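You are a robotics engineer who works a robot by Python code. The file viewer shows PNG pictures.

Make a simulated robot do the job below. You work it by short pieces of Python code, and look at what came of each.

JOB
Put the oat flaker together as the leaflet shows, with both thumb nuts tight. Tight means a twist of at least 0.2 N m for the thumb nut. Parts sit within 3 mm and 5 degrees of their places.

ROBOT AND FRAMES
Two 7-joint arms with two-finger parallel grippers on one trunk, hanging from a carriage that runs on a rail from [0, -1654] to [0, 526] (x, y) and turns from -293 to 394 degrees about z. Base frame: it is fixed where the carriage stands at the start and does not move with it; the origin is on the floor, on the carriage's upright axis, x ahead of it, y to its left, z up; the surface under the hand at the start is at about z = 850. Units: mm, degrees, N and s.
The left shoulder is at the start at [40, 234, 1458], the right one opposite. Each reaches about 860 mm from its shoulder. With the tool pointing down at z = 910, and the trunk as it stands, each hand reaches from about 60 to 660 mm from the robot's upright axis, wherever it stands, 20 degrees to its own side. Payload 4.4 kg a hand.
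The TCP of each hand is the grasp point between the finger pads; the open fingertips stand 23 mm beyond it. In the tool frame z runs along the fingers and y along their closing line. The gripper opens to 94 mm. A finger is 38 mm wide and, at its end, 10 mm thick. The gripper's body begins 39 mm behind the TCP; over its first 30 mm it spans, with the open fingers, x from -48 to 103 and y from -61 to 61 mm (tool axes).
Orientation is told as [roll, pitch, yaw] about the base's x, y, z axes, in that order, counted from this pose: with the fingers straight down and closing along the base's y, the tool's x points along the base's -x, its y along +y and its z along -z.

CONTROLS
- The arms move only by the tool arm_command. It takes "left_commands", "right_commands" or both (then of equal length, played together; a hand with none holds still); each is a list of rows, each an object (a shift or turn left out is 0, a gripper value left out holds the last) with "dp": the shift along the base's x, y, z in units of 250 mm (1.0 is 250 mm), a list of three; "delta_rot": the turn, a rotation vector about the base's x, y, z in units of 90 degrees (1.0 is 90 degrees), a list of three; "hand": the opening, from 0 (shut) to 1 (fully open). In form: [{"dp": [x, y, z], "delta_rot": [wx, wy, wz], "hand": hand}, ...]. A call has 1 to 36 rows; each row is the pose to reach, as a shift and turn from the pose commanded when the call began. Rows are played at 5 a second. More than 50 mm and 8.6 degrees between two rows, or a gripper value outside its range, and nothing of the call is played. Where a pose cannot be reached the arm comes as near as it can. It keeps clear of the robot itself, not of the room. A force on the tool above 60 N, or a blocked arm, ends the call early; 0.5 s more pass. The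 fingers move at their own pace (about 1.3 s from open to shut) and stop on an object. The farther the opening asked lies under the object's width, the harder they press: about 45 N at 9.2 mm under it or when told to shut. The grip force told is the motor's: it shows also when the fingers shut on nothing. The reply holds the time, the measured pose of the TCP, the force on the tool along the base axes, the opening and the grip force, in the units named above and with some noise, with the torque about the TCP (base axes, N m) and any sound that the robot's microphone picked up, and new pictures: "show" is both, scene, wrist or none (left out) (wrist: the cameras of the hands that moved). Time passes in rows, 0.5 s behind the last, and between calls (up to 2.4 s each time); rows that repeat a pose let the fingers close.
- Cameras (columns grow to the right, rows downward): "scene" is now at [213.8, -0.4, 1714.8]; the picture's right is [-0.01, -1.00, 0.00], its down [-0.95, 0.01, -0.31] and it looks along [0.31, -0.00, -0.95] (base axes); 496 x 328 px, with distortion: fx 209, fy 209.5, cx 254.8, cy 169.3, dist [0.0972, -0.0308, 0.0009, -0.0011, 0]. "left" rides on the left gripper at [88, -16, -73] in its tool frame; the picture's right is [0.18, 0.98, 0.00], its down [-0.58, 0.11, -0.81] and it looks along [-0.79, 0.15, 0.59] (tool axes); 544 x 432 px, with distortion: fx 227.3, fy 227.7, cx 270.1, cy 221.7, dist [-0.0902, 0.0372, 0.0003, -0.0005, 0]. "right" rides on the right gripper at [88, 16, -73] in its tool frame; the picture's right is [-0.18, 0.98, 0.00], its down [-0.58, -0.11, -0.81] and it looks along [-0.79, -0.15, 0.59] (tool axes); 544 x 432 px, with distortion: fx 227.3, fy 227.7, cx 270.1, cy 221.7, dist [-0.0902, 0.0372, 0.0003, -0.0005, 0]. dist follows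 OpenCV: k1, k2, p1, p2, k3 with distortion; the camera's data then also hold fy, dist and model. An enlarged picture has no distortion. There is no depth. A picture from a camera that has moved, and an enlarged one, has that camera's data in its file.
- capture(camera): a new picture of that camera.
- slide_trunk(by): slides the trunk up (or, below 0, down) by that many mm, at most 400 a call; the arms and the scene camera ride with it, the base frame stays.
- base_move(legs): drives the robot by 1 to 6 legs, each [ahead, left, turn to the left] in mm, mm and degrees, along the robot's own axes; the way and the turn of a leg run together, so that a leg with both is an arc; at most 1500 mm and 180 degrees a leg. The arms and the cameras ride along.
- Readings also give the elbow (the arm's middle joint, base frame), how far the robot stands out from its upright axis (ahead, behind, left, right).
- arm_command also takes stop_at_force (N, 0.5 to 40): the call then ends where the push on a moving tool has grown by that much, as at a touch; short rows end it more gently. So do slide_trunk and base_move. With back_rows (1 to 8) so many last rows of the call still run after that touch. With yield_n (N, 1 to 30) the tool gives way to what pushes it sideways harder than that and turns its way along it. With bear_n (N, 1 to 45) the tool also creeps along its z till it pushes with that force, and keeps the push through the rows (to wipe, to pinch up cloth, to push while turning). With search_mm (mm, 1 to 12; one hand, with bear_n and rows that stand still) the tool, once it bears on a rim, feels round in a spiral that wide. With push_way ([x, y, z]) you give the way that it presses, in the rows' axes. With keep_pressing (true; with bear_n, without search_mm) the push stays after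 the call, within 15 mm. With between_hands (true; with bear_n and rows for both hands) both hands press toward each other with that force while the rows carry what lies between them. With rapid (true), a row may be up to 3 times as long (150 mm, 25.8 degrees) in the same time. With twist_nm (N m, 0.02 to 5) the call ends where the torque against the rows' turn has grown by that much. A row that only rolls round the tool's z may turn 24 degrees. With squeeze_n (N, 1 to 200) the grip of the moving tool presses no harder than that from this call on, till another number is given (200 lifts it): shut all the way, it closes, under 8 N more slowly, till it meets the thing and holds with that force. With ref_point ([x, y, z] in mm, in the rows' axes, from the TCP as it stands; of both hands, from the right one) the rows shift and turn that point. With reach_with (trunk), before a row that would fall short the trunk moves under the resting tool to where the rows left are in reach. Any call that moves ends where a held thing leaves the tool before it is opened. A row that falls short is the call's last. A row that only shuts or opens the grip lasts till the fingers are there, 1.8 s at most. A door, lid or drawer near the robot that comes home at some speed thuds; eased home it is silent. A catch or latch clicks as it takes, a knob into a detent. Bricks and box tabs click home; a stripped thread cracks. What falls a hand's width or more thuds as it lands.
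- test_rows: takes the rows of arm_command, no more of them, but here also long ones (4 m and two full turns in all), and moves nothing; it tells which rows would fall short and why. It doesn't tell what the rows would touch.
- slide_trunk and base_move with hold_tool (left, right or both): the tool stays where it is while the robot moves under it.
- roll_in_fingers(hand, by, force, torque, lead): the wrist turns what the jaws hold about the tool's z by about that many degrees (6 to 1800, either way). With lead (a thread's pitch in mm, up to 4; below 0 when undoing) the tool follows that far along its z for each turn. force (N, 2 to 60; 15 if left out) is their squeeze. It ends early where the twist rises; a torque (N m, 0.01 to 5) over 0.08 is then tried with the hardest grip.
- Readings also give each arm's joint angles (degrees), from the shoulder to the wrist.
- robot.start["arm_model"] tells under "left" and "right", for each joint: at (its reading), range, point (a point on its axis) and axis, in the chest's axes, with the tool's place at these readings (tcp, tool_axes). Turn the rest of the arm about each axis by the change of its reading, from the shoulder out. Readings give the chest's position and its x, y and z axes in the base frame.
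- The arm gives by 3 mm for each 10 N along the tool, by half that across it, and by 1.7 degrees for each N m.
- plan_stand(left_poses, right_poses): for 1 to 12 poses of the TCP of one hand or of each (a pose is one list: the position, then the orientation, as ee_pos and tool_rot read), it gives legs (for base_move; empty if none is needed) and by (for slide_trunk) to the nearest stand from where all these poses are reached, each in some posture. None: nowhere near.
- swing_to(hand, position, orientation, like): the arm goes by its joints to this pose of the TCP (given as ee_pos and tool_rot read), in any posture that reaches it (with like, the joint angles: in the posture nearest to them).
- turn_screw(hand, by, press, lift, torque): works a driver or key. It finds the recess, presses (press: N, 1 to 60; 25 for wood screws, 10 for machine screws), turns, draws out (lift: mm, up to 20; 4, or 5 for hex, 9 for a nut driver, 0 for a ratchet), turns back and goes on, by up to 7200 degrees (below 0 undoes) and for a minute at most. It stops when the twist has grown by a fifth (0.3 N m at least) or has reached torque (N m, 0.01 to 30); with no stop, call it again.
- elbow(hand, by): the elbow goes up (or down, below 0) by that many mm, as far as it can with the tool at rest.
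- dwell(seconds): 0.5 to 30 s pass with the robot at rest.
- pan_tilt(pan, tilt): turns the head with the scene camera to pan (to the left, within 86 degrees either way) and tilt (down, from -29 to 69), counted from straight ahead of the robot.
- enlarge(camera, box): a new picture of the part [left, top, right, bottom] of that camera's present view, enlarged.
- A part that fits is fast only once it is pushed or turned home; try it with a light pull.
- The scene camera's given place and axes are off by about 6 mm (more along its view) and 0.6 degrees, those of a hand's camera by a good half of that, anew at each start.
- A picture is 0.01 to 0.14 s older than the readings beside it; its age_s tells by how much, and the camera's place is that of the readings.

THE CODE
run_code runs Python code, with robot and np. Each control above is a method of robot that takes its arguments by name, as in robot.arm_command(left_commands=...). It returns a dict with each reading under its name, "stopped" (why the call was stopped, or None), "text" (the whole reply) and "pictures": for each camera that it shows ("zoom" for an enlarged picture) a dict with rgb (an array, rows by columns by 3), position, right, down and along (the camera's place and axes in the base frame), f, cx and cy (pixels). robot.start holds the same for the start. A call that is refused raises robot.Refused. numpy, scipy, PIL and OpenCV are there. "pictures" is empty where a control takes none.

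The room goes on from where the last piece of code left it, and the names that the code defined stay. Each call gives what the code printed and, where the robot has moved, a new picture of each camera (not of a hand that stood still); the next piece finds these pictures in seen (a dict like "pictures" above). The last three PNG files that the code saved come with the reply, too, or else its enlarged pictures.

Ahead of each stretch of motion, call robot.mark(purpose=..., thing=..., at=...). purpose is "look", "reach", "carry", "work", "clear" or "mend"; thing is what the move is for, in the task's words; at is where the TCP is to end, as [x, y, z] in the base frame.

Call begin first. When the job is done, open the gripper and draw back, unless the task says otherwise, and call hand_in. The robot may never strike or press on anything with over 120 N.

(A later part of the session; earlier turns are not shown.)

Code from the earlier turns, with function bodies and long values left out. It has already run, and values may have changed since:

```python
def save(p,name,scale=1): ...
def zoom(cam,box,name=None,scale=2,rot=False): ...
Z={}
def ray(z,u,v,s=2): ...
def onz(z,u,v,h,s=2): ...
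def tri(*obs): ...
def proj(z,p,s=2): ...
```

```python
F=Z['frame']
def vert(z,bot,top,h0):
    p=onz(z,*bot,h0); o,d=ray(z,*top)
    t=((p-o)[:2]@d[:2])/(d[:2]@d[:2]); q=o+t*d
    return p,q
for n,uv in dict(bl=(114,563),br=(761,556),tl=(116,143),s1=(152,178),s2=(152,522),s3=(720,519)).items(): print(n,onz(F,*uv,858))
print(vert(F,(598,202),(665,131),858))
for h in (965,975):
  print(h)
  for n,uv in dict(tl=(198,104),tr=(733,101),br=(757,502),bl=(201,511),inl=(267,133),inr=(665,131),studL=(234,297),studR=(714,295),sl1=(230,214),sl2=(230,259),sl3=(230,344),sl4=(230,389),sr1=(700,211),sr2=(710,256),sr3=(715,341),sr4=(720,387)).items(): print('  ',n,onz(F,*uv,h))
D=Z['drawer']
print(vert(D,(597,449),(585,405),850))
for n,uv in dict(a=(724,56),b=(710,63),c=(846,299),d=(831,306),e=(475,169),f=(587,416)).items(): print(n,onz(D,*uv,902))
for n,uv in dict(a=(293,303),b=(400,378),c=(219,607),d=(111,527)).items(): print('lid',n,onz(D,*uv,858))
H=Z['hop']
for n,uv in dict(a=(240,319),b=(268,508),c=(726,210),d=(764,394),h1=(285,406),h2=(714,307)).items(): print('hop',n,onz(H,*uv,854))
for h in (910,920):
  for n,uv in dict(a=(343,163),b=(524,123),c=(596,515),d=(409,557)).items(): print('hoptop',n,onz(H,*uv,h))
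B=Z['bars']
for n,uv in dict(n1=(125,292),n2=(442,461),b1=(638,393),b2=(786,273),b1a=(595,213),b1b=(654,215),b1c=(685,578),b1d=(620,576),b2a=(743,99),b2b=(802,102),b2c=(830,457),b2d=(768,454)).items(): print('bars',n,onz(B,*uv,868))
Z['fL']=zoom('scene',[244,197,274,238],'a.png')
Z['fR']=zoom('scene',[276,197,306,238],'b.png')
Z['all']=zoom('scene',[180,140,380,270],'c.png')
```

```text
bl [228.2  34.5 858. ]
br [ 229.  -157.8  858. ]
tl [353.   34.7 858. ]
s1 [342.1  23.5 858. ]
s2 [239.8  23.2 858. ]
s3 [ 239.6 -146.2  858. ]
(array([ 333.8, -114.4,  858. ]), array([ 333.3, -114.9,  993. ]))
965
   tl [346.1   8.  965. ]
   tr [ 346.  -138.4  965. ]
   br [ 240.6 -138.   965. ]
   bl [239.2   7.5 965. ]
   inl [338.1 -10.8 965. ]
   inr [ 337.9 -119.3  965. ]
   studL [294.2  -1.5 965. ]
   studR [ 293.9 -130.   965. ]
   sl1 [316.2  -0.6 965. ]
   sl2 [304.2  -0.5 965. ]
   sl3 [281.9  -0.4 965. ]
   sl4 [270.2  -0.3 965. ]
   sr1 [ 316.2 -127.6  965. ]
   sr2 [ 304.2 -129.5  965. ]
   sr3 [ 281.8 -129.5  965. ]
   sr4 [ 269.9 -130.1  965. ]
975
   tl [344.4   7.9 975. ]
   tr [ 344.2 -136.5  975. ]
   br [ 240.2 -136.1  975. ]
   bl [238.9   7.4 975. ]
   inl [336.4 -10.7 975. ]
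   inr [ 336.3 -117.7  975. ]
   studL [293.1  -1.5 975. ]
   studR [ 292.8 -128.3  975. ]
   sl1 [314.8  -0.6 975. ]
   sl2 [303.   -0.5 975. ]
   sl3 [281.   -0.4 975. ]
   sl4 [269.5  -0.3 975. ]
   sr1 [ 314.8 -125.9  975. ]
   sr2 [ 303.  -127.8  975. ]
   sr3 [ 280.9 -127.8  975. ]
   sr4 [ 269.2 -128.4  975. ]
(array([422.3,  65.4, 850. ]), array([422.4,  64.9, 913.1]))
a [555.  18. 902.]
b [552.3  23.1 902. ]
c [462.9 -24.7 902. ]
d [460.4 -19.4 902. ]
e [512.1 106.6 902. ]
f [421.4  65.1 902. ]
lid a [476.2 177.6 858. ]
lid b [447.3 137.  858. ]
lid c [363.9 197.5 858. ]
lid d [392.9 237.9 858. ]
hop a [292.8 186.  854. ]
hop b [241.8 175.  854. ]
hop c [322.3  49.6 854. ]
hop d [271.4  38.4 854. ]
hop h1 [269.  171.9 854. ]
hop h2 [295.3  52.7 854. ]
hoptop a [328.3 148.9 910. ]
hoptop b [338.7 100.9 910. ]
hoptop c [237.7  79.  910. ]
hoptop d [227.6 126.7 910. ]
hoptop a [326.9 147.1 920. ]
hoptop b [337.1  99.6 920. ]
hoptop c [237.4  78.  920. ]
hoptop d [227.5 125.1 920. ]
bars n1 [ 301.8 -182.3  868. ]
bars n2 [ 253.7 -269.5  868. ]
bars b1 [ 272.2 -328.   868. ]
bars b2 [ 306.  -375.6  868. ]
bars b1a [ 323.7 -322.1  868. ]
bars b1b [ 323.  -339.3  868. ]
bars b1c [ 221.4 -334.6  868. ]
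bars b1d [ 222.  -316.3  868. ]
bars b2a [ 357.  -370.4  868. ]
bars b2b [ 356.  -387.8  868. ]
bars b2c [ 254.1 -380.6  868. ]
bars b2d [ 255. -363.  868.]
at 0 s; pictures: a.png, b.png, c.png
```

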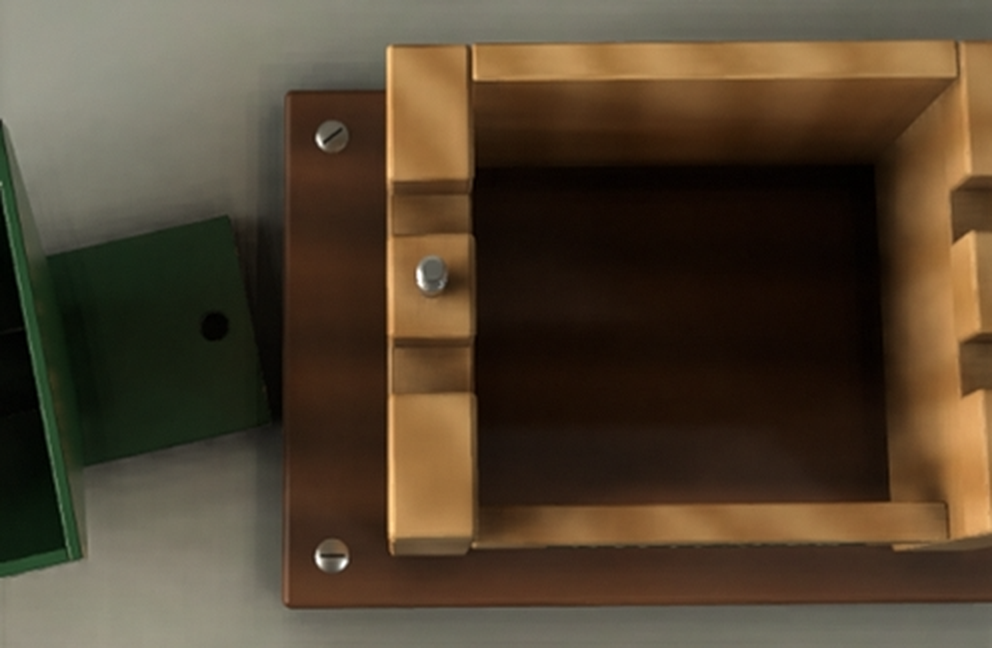

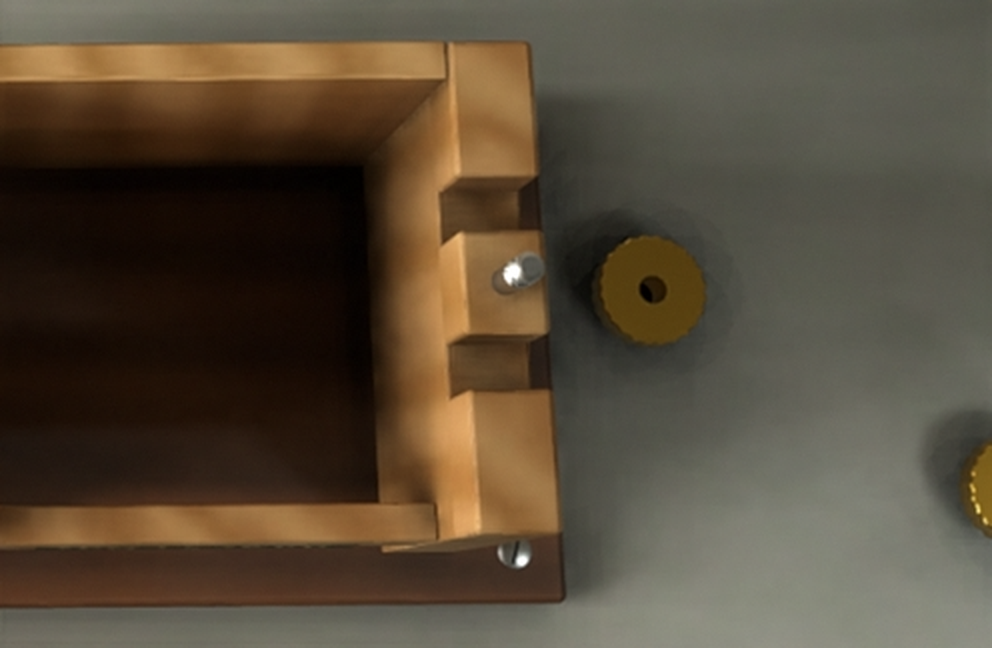

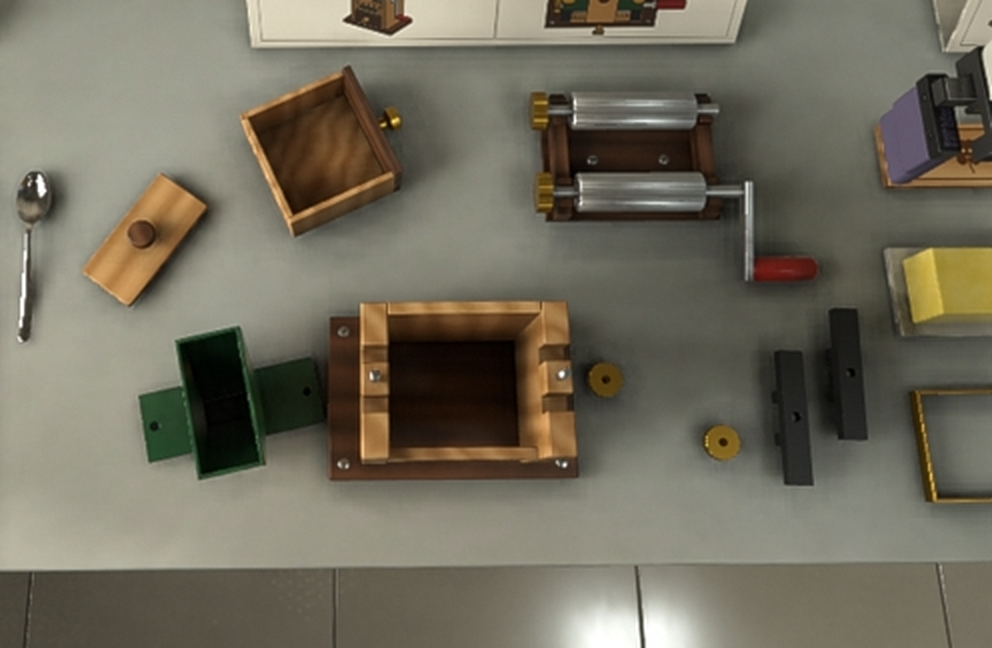

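```python
Z['gL']=zoom('scene',[200,70,280,145],'a.png')
Z['gR']=zoom('scene',[360,110,496,220],'b.png')
Z['gRf']=zoom('right',[80,110,480,430],'c.png')
```

```text
at 0 s; pictures: a.png, b.png, c.png
```

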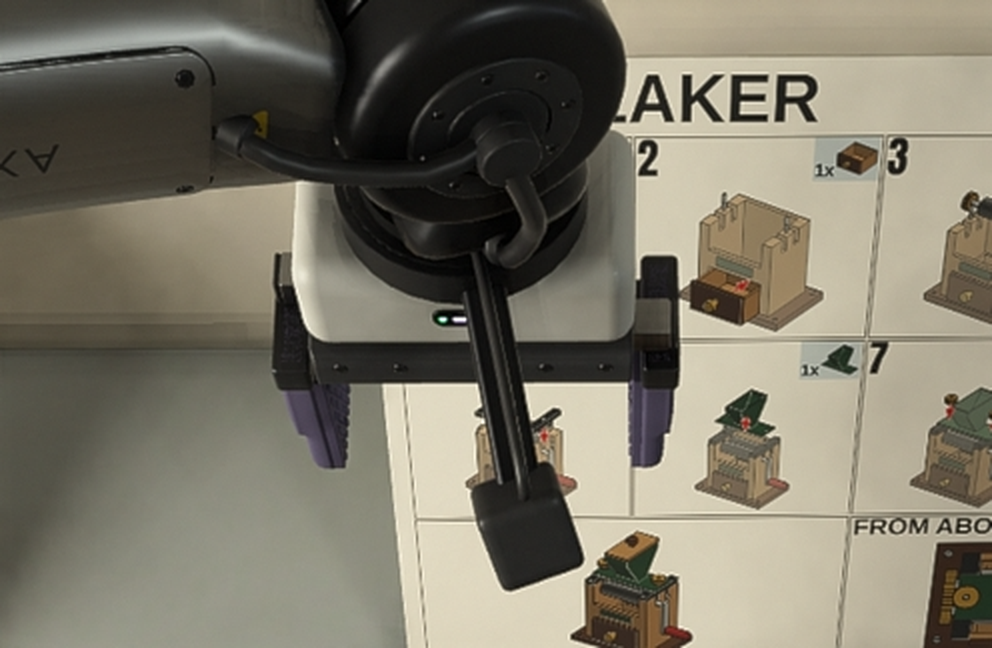

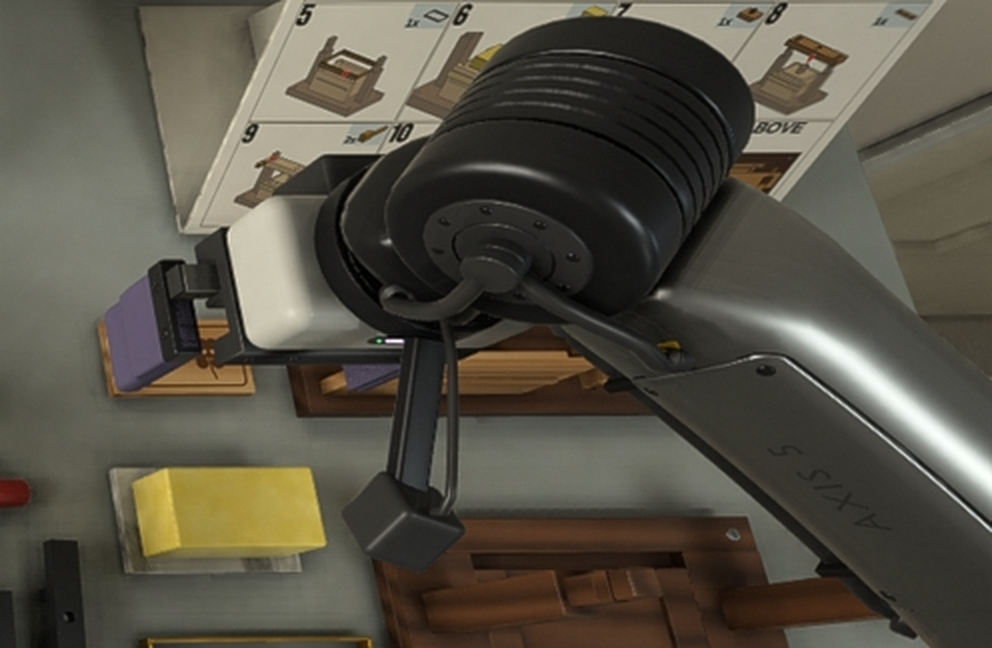

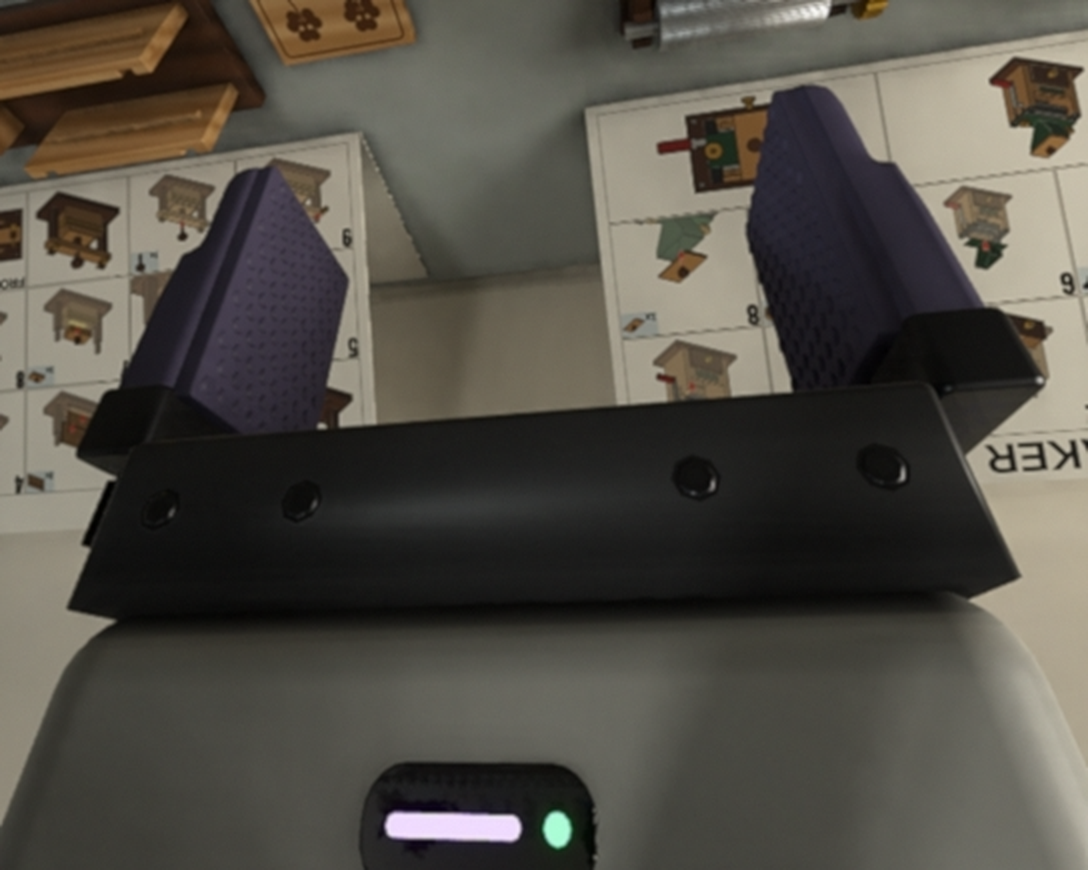

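```python
Z['S_leaf']=zoom('scene',[222,70,352,156],'a.png')
Z['R_leaf']=zoom('right',[285,100,544,300],'b.png')
Z['L_leaf']=zoom('left',[0,0,320,255],'c.png')
```

```text
at 0 s; pictures: a.png, b.png, c.png
```

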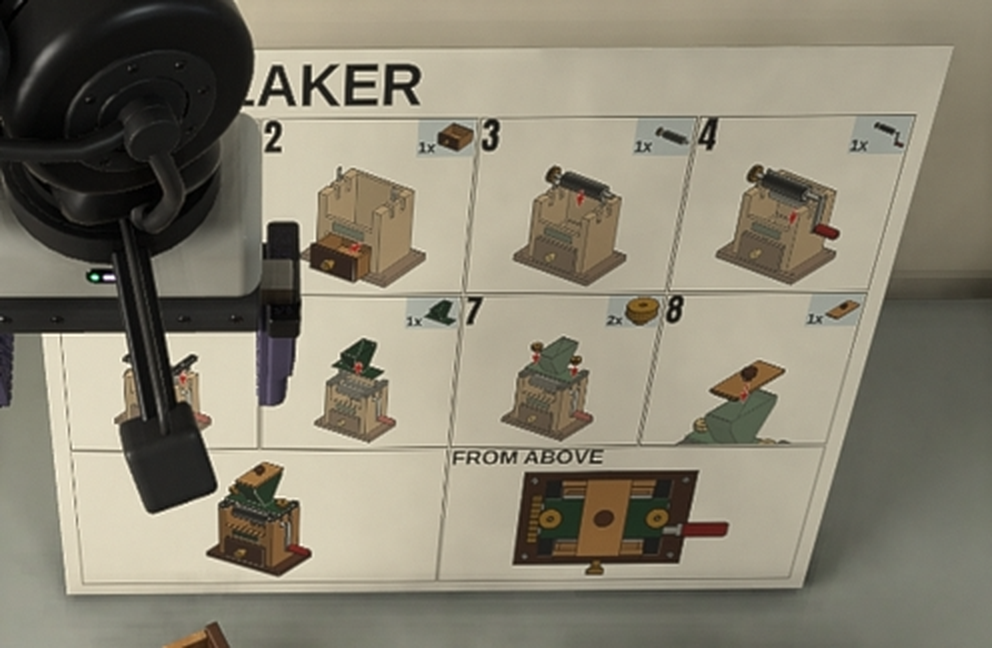

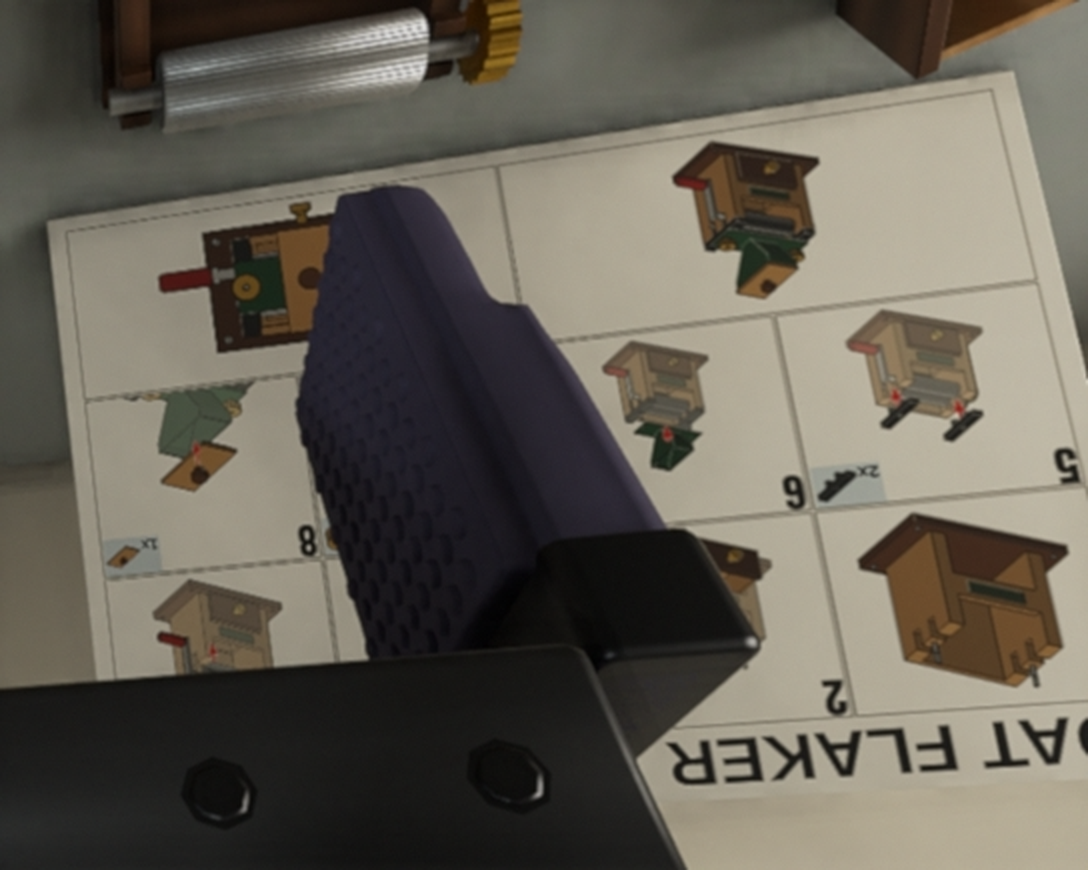

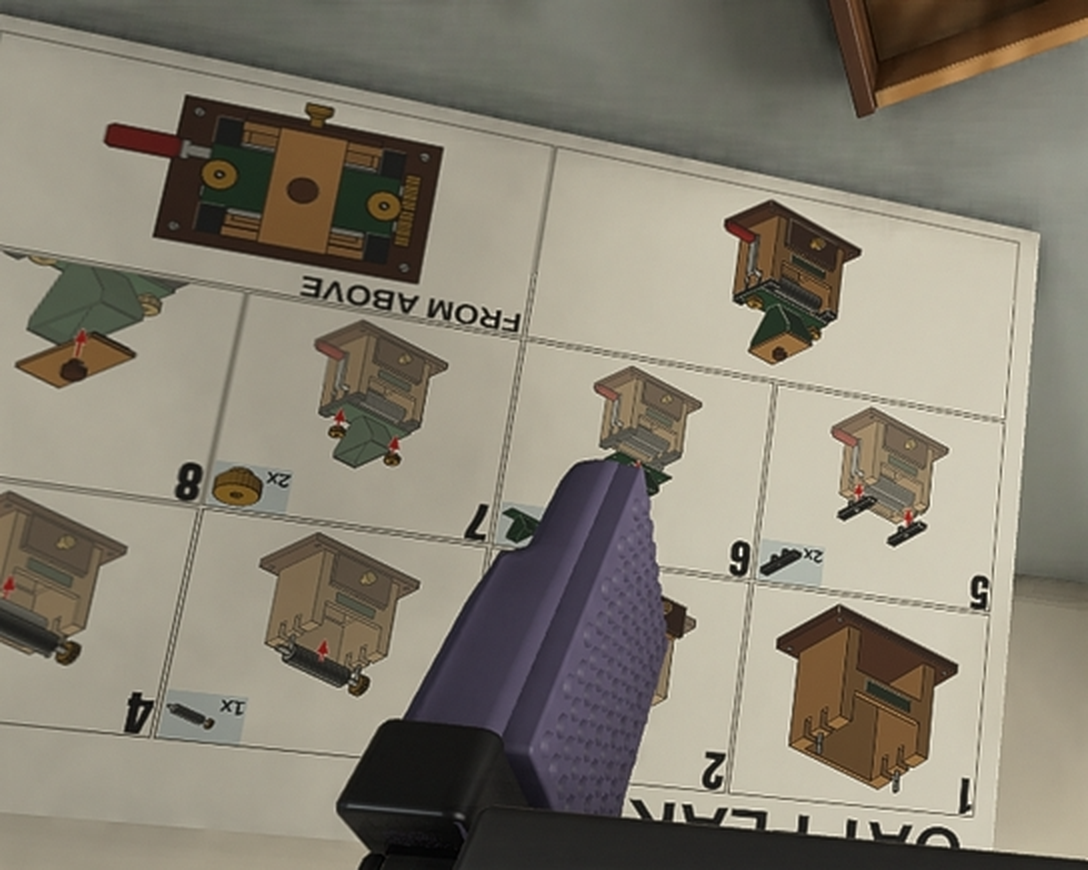

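```python
from scipy.optimize import least_squares
from scipy.spatial.transform import Rotation as Rot, Slerp
CAM={'scene':np.zeros(6),'left':np.zeros(6),'right':np.zeros(6)}
for k in Z: Z[k]['cam']='right' if k.startswith('R_') or k=='gRf' else 'left' if k.startswith('L_') else 'scene'
def zoom(cam,box,name=None,scale=2,rot=False):
    r=robot.enlarge(camera=cam,box=[int(round(b)) for b in box])
    z=r['pictures']['zoom']; z['cam']=cam
    if name:
        a=z['rgb']
        if rot: a=np.ascontiguousarray(a[::-1,::-1])
        save(a,name,scale)
    return z
def campose(z,C=None):
    C=CAM if C is None else C
    c=C[z['cam']]
    if '_R' not in z:
        M=np.array([z['right'],z['down'],z['along']],float).T
        U,_,Vt=np.linalg.svd(M); z['_R']=U@Vt
    R=z['_R']
    return np.array(z['position'],float)+R@c[:3], R@Rot.from_rotvec(np.radians(c[3:])).as_matrix()
def ray(z,u,v,s=2):
    o,R=campose(z); u=(u+0.5)/s-0.5; v=(v+0.5)/s-0.5
    d=R@np.array([(u-z['cx'])/z['f'],(v-z['cy'])/z['f'],1]); return o,d/np.linalg.norm(d)
def proj(z,p,s=2,C=None):
    o,R=campose(z,C); q=(np.array(p,float)-o)@R
    return np.stack([(q[...,0]/q[...,2]*z['f']+z['cx']+0.5)*s-0.5,(q[...,1]/q[...,2]*z['f']+z['cy']+0.5)*s-0.5],-1)
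OBS={}
def ob(n,*l): OBS.setdefault(n,[]).extend(l)
ob('cs1',('roll',291,268),('R_roll',715,466))
ob('cs2',('roll',468,267),('R_roll',502,506))
ob('cc1',('roll',176,419),('R_roll',924,203))
ob('axle',('roll',603,141),('R_roll',374,685))
ob('ck1',('roll',679,321),('R_roll',312,487))
ob('ck2',('roll',679,567),('R_roll',281,82))
ob('dA',('drawer',724,56),('L_dr',175,356),('R_dr',761,794))
ob('dB',('drawer',710,63),('L_dr',222,340),('R_dr',796,778))
ob('dC',('drawer',846,299),('R_dr',835,366))
ob('dCb',('drawer',841,340),('R_dr',664,282))
ob('dE',('drawer',475,169),('L_dr',964,76))
ob('lf_bl',('drawer',499,14),('L_dr',700,688),('R_dr',920,783))
ob('lf_br',('S_leaf',803,587),('R_leaf',48,221))
ob('lf_m0',('S_leaf',438,579),('R_leaf',498,167),('L_leaf',555,148))
ob('lf_l1',('S_leaf',71,450),('R_leaf',1036,282),('L_leaf',1004,419))
ob('lf_q1',('S_leaf',260,449),('R_leaf',776,315),('L_leaf',773,381))
ob('lf_m1',('S_leaf',449,447),('L_leaf',523,339))
ob('lf_t1',('S_leaf',638,445),('R_leaf',299,376),('L_leaf',247,292))
ob('lf_t2',('S_leaf',666,293),('R_leaf',325,559),('L_leaf',201,507))
ob('lf_t3',('S_leaf',699,117),('L_leaf',153,737))
ob('lf_r2',('S_leaf',867,292),('R_leaf',105,579))
PTS={}; ZFIX={}
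def BA(verbose=True):
    names=[n for n in OBS if len(OBS[n])>1 or n in ZFIX]
    for n in names:
        if n not in PTS:
            PTS[n]=tri(*[(Z[k],u,v) for k,u,v in OBS[n]])[0] if len(OBS[n])>1 else onz(Z[OBS[n][0][0]],*OBS[n][0][1:],ZFIX[n][0])
    cams=['scene','left','right']
    x0=np.concatenate([CAM[c] for c in cams]+[PTS[n] for n in names])
    sig={'scene':[4,4,7,.45,.45,.45],'left':[2.2,2.2,4,.25,.25,.25],'right':[2.2,2.2,4,.25,.25,.25]}
    def res(x,det=False):
        C={c:x[6*i:6*i+6] for i,c in enumerate(cams)}; r=[C[c]/sig[c] for c in cams]; D={}
        cp={}
        for j,n in enumerate(names):
            p=x[18+3*j:21+3*j]
            for k,u,v in OBS[n]:
                z=Z[k]
                if k not in cp: cp[k]=campose(z,C)
                o,R=cp[k]; q=(p-o)@R
                e=np.array([(q[0]/q[2]*z['f']+z['cx']+.5)*2-.5-u,(q[1]/q[2]*z['f']+z['cy']+.5)*2-.5-v])
                mm=q[2]/(2*z['f']); s=np.hypot(1.5*mm,np.hypot(0.25,q[2]*0.0005))
                r.append(e*mm/s); D.setdefault(n,[]).append((k,round(float(np.linalg.norm(e*mm)),1)))
            if n in ZFIX: r.append([(p[2]-ZFIX[n][0])/ZFIX[n][1]])
        return D if det else np.concatenate(r)
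    s=least_squares(res,x0,loss='soft_l1',f_scale=2)
    for i,c in enumerate(cams): CAM[c]=s.x[6*i:6*i+6].copy()
    cov=np.linalg.pinv(s.jac.T@s.jac); sd=np.sqrt(np.diag(cov))
    D=res(s.x,True)
    for j,n in enumerate(names):
        PTS[n]=s.x[18+3*j:21+3*j].copy()
        if verbose is True or (verbose and any(n.startswith(v) for v in verbose)): print(n,PTS[n],'+-',sd[18+3*j:21+3*j],[e for k,e in D[n]])
    with np.printoptions(precision=2):
        for i,c in enumerate(cams): print(c,CAM[c],'+-',sd[6*i:6*i+6])
BA()
```

```text
cs1 [ 478.2 -190.6  849.8] +- [3.2 2.2 5.2] [0.2, 0.1]
cs2 [ 478.2 -251.4  849.8] +- [3.2 2.3 5.4] [0.2, 0.1]
cc1 [ 425.7 -148.4  846.9] +- [2.9 2.1 5.1] [0.1, 0.0]
axle [ 513.6 -293.4  875.2] +- [3.5 2.5 5.2] [0.8, 0.4]
ck1 [ 448.8 -308.9  884.4] +- [3.1 2.5 5.2] [0.5, 0.2]
ck2 [ 371.8 -308.7  858.3] +- [2.8 2.6 5.5] [0.1, 0.0]
dA [546.1  14.7 898.8] +- [3.4 2.4 4.8] [0.2, 0.1, 0.2]
dB [543.5  20.3 898.6] +- [3.4 2.4 4.8] [0.5, 0.1, 0.3]
dC [454.6 -27.5 899.6] +- [2.9 2.3 4.6] [0.2, 0.0]
dCb [455.2 -27.2 845.2] +- [3.  2.4 5.3] [0.4, 0.1]
dE [504.  103.4 898. ] +- [3.3 3.  5.8] [0.4, 0.1]
lf_bl [584.2 101.9 849.1] +- [3.9 3.2 5.9] [0.1, 0.2, 0.3]
lf_br [ 585.7 -324.1  849.5] +- [4.3 2.8 6.1] [0.1, 0.1]
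lf_m0 [ 588.7 -111.4  857.1] +- [3.8 2.1 5.2] [0.6, 0.6, 0.2]
lf_l1 [632.   92.1 931.6] +- [4.2 3.  5. ] [1.1, 0.4, 1.2]
lf_q1 [630.8 -10.1 934.5] +- [4.  2.3 4.6] [0.9, 0.3, 0.4]
lf_m1 [ 631.3 -110.9  935.6] +- [4.5 2.5 6.1] [0.2, 0.1]
lf_t1 [ 632.9 -213.1  933.8] +- [3.9 2.1 4.4] [0.2, 0.1, 0.0]
lf_t2 [ 676.3 -212.9 1010.9] +- [4.1 2.1 3.7] [0.1, 0.1, 0.0]
lf_t3 [ 720.5 -213.4 1086.4] +- [4.6 2.4 3.5] [0.0, 0.0]
lf_r2 [ 676.9 -314.4 1010.2] +- [4.4 2.5 3.9] [0.5, 0.4]
scene [ 0.49  1.39  4.78 -0.51  0.17  0.07] +- [3.24 3.38 4.56 0.25 0.23 0.2 ]
left [ 0.19  2.26 -0.91 -0.23 -0.16  0.17] +- [1.95 2.06 3.05 0.25 0.22 0.2 ]
right [-0.34 -1.42  0.78  0.14  0.13 -0.41] +- [2.08 1.96 2.78 0.22 0.22 0.23]
at 0 s; pictures: none, as the robot has not moved
```

```python
R0=np.diag([-1.,1,-1])
def RPY(r=0,p=0,y=0): return Rot.from_euler('xyz',[r,p,y],degrees=True).as_matrix()@R0
def toRPY(R): return Rot.from_matrix(R@R0).as_euler('xyz',degrees=True)
def Rax(a,deg): 
    a={'x':[1,0,0],'y':[0,1,0],'z':[0,0,1]}[a] if isinstance(a,str) else a
    return Rot.from_rotvec(np.radians(deg)*np.array(a,float)/np.linalg.norm(a)).as_matrix()
LAST=dict(robot.start)
def meas(h,r=None):
    r=r or LAST; return np.array(r[h+'_ee_pos'],float),RPY(*r[h+'_tool_rot'])
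CMD={h:[*meas(h),1.0] for h in ('left','right')}
def plan(h,wps,v=42,w=7.5,rnd=40,acc=2.5,start=None,nmin=1):
    """wps: list of (pos,R or None,opening mm or None); returns list of poses"""
    p0,Ra,g=start or CMD[h]
    P=[np.array(p0,float)];Rs=[Ra];G=[g]
    for wp in wps:
        wp=list(wp)+[None]*(3-len(wp))
        P.append(np.array(wp[0],float));Rs.append(Rs[-1] if wp[1] is None else wp[1]);G.append(G[-1] if wp[2] is None else wp[2]/94.)
    n=len(P)-1; sl=Slerp(np.arange(n+1),Rot.from_matrix(Rs)); P=np.array(P)
    lin=lambda t:np.array([np.interp(t,np.arange(n+1),P[:,i]) for i in range(3)]).T
    T=np.linspace(0,n,200*n+1); Q=lin(T); L=np.linalg.norm(np.diff(P,axis=0),axis=1)+1e-9
    for i in range(1,n):
        d=min(rnd,0.45*L[i-1],0.45*L[i]); ta=i-d/L[i-1]; tb=i+d/L[i]
        m=(T>ta)&(T<tb); s=np.where(T[m]<i,0.5*(T[m]-ta)/max(i-ta,1e-9),0.5+0.5*(T[m]-i)/max(tb-i,1e-9))[:,None]
        Q[m]=(1-s)**2*lin(ta)+2*s*(1-s)*P[i]+s**2*lin(tb)
    RR=sl(T); dth=np.degrees((RR[1:]*RR[:-1].inv()).magnitude())
    c=np.r_[0,np.cumsum(np.maximum(np.linalg.norm(np.diff(Q,axis=0),axis=1)/v,dth/w)+1e-9)]
    N=max(nmin,int(np.ceil(c[-1]+min(acc,c[-1])))) 
    while True:
        k=np.arange(N)+0.5; vel=np.minimum(1,np.minimum(k,N-k)/max(acc,1e-6)); 
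        if vel.sum()>=c[-1]-1e-6 or N>=200: break
        N+=1
    s=np.cumsum(vel)/vel.sum()*c[-1]; t=np.clip(np.interp(s,c,T),0,n)
    return [(np.array([np.interp(x,T,Q[:,i]) for i in range(3)]),sl(x).as_matrix(),float(np.interp(x,np.arange(n+1),G))) for x in t]
def rows(h,poses,start=None):
    p0,Ra,g=start or CMD[h]
    return [{'dp':((p-p0)/250).tolist(),'delta_rot':(Rot.from_matrix(R@Ra.T).as_rotvec()/(np.pi/2)).tolist(),'hand':float(np.clip(gg,0,1))} for p,R,gg in poses]
def rep(r,hs=('left','right')):
    print('t',r.get('t'),'stopped:',r['stopped'])
    for h in hs: print(h,r[h+'_ee_pos'],r[h+'_tool_rot'],'F',r[h+'_contact_force'],'T',r[h+'_ft_torque'],'w',r[h+'_gripper_width'],r[h+'_gripper_force'],'q',r[h+'_joint angles'],'el',r[h+'_elbow'])
    known=('t:','left_','right_','trunk travel','robot x','stands out','chest','head pan')
    for l in r['text'].split('\n'):
        if not l.startswith(known) or 'mean' in l: print('  >',l)
def play(quiet=False,**kw):
    global LAST
    hs=[h for h in ('left','right') if h in kw]; ps={h:list(kw.pop(h)) for h in hs}
    n=max(len(p) for p in ps.values())
    for h in hs: ps[h]+= [ps[h][-1]]*(n-len(ps[h]))
    for i in range(0,n,36):
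        r=robot.arm_command(**{h+'_commands':rows(h,ps[h][i:i+36]) for h in hs},**kw); LAST=r
        for h in hs:
            e=ps[h][i:i+36][-1]
            CMD[h]=[*meas(h),e[2]] if (r['stopped'] or 'bear_n' in kw or 'yield_n' in kw) else [e[0].copy(),e[1].copy(),e[2]]
        if r['stopped']: break
    if not quiet: rep(r,hs)
    return r
def go(h,wps,hold=0,pk={},**kw):
    ps=plan(h,wps,**pk); ps+=[ps[-1]]*hold
    return play(**{h:ps},**kw)
def test(h,wps):
    ps=[];R=CMD[h][1]
    for wp in wps:
        R=R if len(wp)<2 or wp[1] is None else wp[1]; ps.append((np.array(wp[0],float),R,CMD[h][2]))
    r=robot.test_rows(**{h+'_commands':rows(h,ps)}); print(r['text'])
knob=np.array([508.3,-23.7,871]); Rg=RPY(0,-22,114.8); off=np.array([-7,0,12.])
pg=knob-Rg@off; print(pg)
Ri=RPY(0,-22,0)
test('left',[(pg+[0,0,110],Rg),(pg,Rg),(pg+[0,0,190],Rg),([330,0,1100],RPY(0,-22,60)),([110,-62,1060],Ri),([100,-62,895],Ri),([210,-62,895],Ri)])
```

```text
[512.9 -33.7 879.5]
left hand would fall short: row 2 (row 2: the arm is stretched; short by 51.0 mm and 0.0 degrees; another posture of the arm reaches the last pose; with reach_with the robot looks for a place from which the rows are in reach)
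at 0 s; pictures: scene
```

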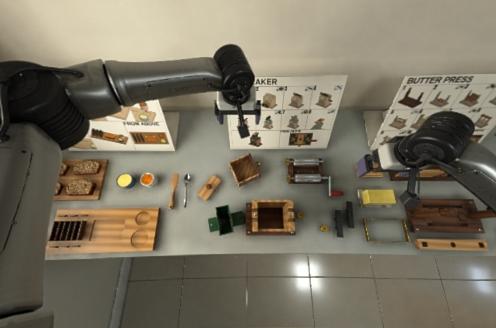

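```python
for dz in (100,130):
    u=np.array([0,0,dz])
    print(dz)
    test('left',[(pg+[0,0,110]+u,Rg),(pg+u,Rg),(pg+[0,0,190]+u,Rg),(u+[330,0,1100],RPY(0,-22,60)),(u+[110,-62,1060],Ri),(u+[100,-62,895],Ri),(u+[210,-62,895],Ri)])
```

```text
100
left hand would fall short: row 5, 6, 7 (row 5: the arm would meet the robot's body; short by 81.0 mm and 21.0 degrees; another posture of the arm reaches the last pose; with reach_with the robot looks for a place from which the rows are in reach)
130
left hand would fall short: row 5, 6, 7 (row 5: the arm would meet the robot's body; short by 81.0 mm and 21.0 degrees; another posture of the arm reaches the last pose; with reach_with the robot looks for a place from which the rows are in reach)
at 0 s; pictures: scene
```

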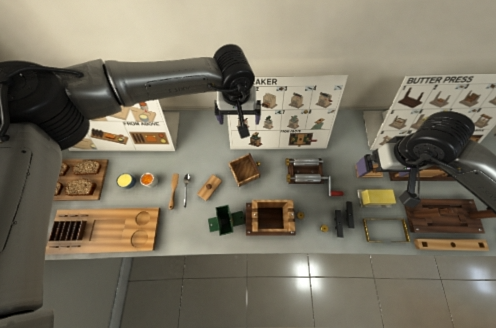

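```python
def tst(h,wps):
    ps=[];R=CMD[h][1]
    for wp in wps:
        R=R if len(wp)<2 or wp[1] is None else wp[1]; ps.append((np.array(wp[0],float),R,CMD[h][2]))
    return robot.test_rows(**{h+'_commands':rows(h,ps)})['text']
for dz in (0,80,110):
    u=np.array([0,0,dz])
    for zz in (895,940,1000):
        print(dz,zz,tst('left',[(pg+[0,0,110]+u,Rg),(u+[300,110,1020],RPY(0,-22,50)),(u+[110,60,zz],Ri),(u+[97,-62,zz],Ri),(u+[210,-62,zz],Ri)])[:170])
```

```text
0 895 left hand would fall short: row 3 (row 3: joint 3, 5 at its end (1 is at the shoulder); short by 28.0 mm and 6.0 degrees; another posture of the arm reaches the last pose
0 940 left hand would fall short: row 3 (row 3: joint 3, 5 at its end (1 is at the shoulder); short by 8.0 mm and 2.0 degrees; another posture of the arm reaches the last pose;
0 1000 every row is in reach
80 895 every row is in reach
80 940 every row is in reach
80 1000 every row is in reach
110 895 every row is in reach
110 940 every row is in reach
110 1000 left hand would fall short: row 3, 4, 5 (row 3: joint 4 at its end (1 is at the shoulder); short by 99.0 mm and 25.0 degrees; another posture of the arm reaches the last
at 0 s; pictures: scene
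```

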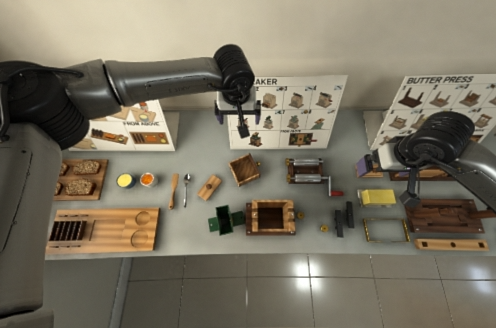

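```python
for dz in (90,100,110):
    u=np.array([0,0,dz])
    print(dz,tst('left',[(pg+[0,0,110]+u,Rg),(pg+u,Rg),(pg+[0,0,130]+u,Rg),(u+[340,130,1000],RPY(0,-22,50)),(u+[110,90,985],Ri),(u+[97,0,930],Ri),(u+[97,-62,895],Ri),(u+[210,-62,895],Ri)])[:270])
```

```text
90 left hand would fall short: row 5 (row 5: joint 4 at its end (1 is at the shoulder); short by 49.0 mm and 10.0 degrees; another posture of the arm reaches the last pose; with reach_with the robot looks for a place from which the rows are in reach)
100 left hand would fall short: row 5 (row 5: joint 4 at its end (1 is at the shoulder); short by 83.0 mm and 18.0 degrees; another posture of the arm reaches the last pose; with reach_with the robot looks for a place from which the rows are in reach)
110 left hand would fall short: row 5 (row 5: joint 4 at its end (1 is at the shoulder); short by 103.0 mm and 22.0 degrees; another posture of the arm reaches the last pose; with reach_with the robot looks for a place from which the rows are in reach)
at 0 s; pictures: scene
```

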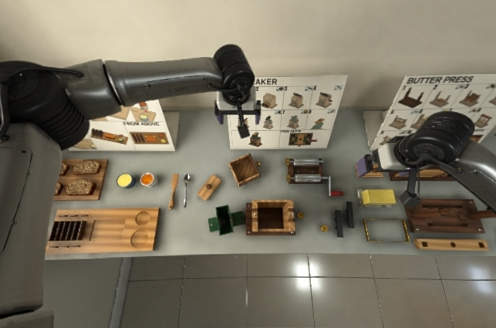

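```python
for dz in (90,100):
    u=np.array([0,0,dz])
    print(dz,tst('left',[(pg+[0,0,110]+u,Rg),(pg+u,Rg),(pg+[0,10,115]+u,Rg),(u+[400,70,1000],RPY(0,-22,95)),(u+[240,70,1000],RPY(0,-22,75)),(u+[150,20,985],RPY(0,-22,50)),(u+[100,-40,945],RPY(0,-22,25)),(u+[92,-62,900],Ri),(u+[210,-62,895],Ri)])[:270])
```

```text
90 every row is in reach
100 every row is in reach
at 0 s; pictures: scene
```

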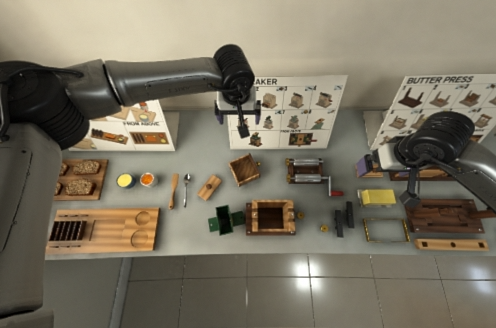

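```python
robot.mark(purpose='reach',thing='drawer',at=[float(x) for x in pg])
r=robot.slide_trunk(by=-100); LAST=r; rep(r)
for h in CMD: CMD[h]=[*meas(h),1.0]
print(r['text'])
Z['frame2']=zoom('scene',[240,195,316,249],'a.png')
Z['roll2']=zoom('scene',[282,142,362,198],'b.png')
Z['drawer2']=zoom('scene',[186,140,270,200],'c.png')
print(Z['frame2']['position'])
```

```text
t 1.8 stopped: None
left [549.8, 36.5, 1077.2] [0.0, 0.0, 0.0] F [-0.1, 0.2, 0.0] T [0.02, 0.01, -0.01] w 93.7 0.1 q [83.9, 17.7, -100.8, 84.8, -94.7, 76.9, -111.8] el [402.3, 319.8, 1313.4]
right [388.9, -342.2, 1080.6] [0.0, 0.0, 0.0] F [0.2, -0.4, -1.0] T [0.04, 0.0, -0.02] w 93.8 0.1 q [28.0, 63.6, -37.0, 124.6, -112.6, 98.1, -132.6] el [148.0, -560.1, 1207.4]
t: 1.8
left_ee_pos: [549.8, 36.5, 1077.2]
left_tool_rot: [0.0, 0.0, 0.0]
left_contact_force: [-0.1, 0.2, 0.0]
left_ft_torque: [0.02, 0.01, -0.01]
left_gripper_width: 93.7
left_gripper_force: 0.1
left_joint angles: [83.9, 17.7, -100.8, 84.8, -94.7, 76.9, -111.8]
left_elbow: [402.3, 319.8, 1313.4]
right_ee_pos: [388.9, -342.2, 1080.6]
right_tool_rot: [0.0, 0.0, 0.0]
right_contact_force: [0.2, -0.4, -1.0]
right_ft_torque: [0.04, 0.0, -0.02]
right_gripper_width: 93.8
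right_gripper_force: 0.1
right_joint angles: [28.0, 63.6, -37.0, 124.6, -112.6, 98.1, -132.6]
right_elbow: [148.0, -560.1, 1207.4]
trunk travel left (down, up): [-575.0, 195.0]
robot x, y, heading: [-2.2, -2.3, -0.1]
stands out: [600.0, 94.0, 392.0, 644.0]
chest position: [-0.2, 0.2, 1359.2]
chest axes: [[1.0, 0.0, 0.0001], [0.0, 1.0, -0.0001], [-0.0001, 0.0001, 1.0]]
head pan, tilt: [-0.4, 71.7]
[ 213.8   -0.4 1615.7]
at 2 s; pictures: scene, right, left, a.png, b.png, c.png
```

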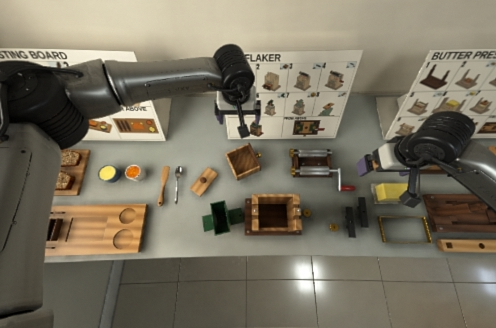

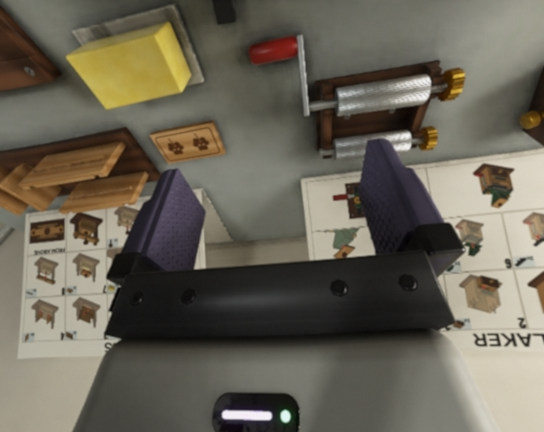

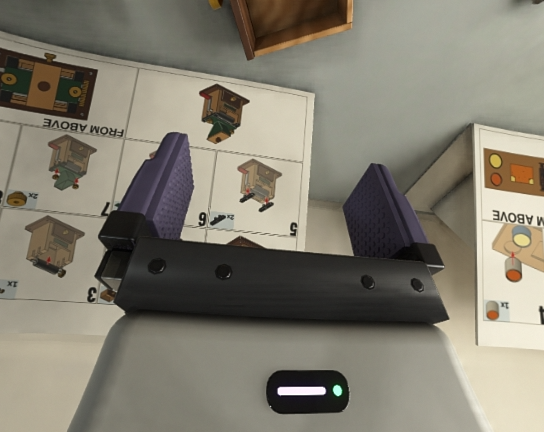

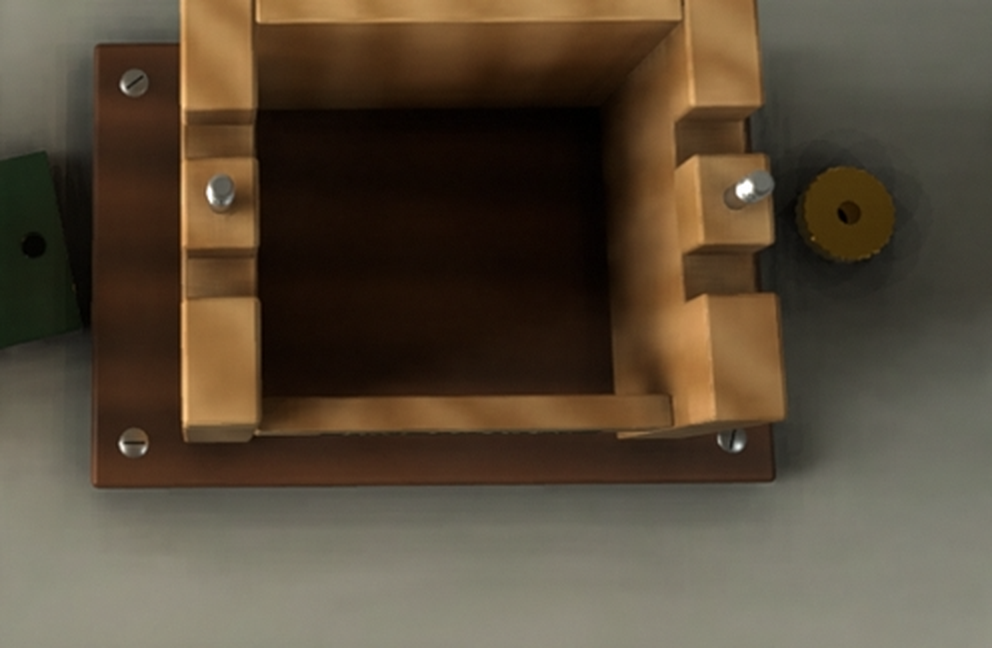

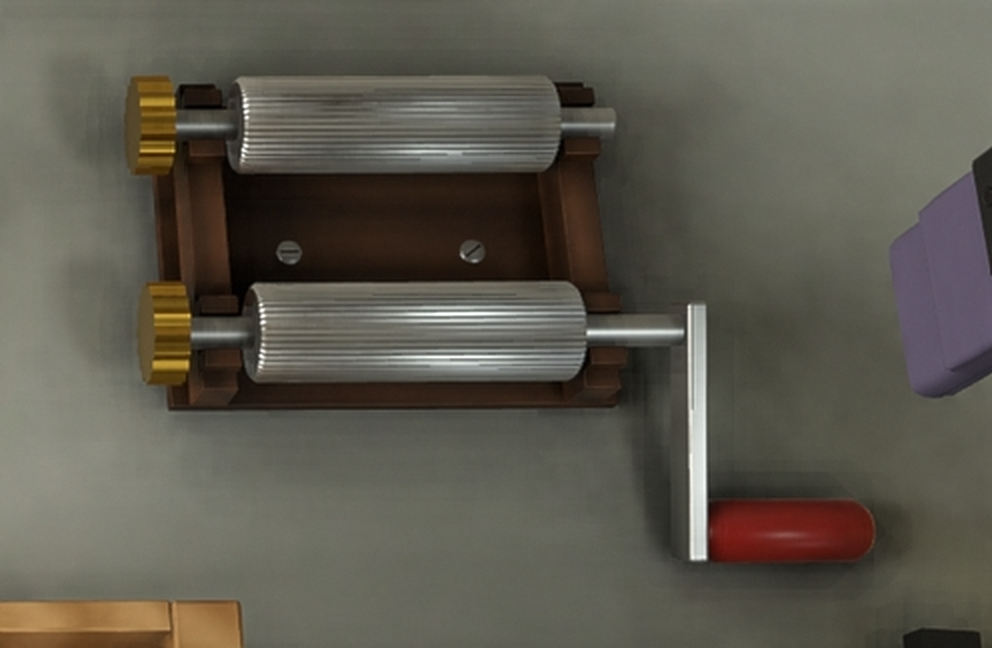

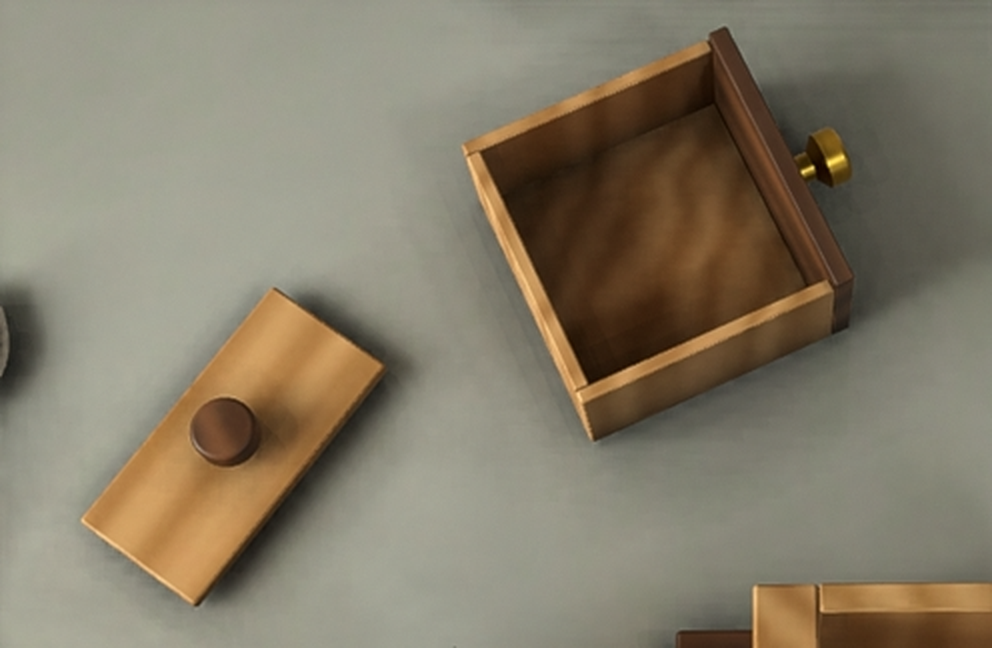

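```python
Z['R_roll2']=zoom('right',[245,20,475,180],'a.png')
Z['L_dr2']=zoom('left',[200,0,365,130],'b.png')
Z['frame2']=zoom('scene',[240,188,316,242],'c.png')
```

```text
at 2 s; pictures: a.png, b.png, c.png
```

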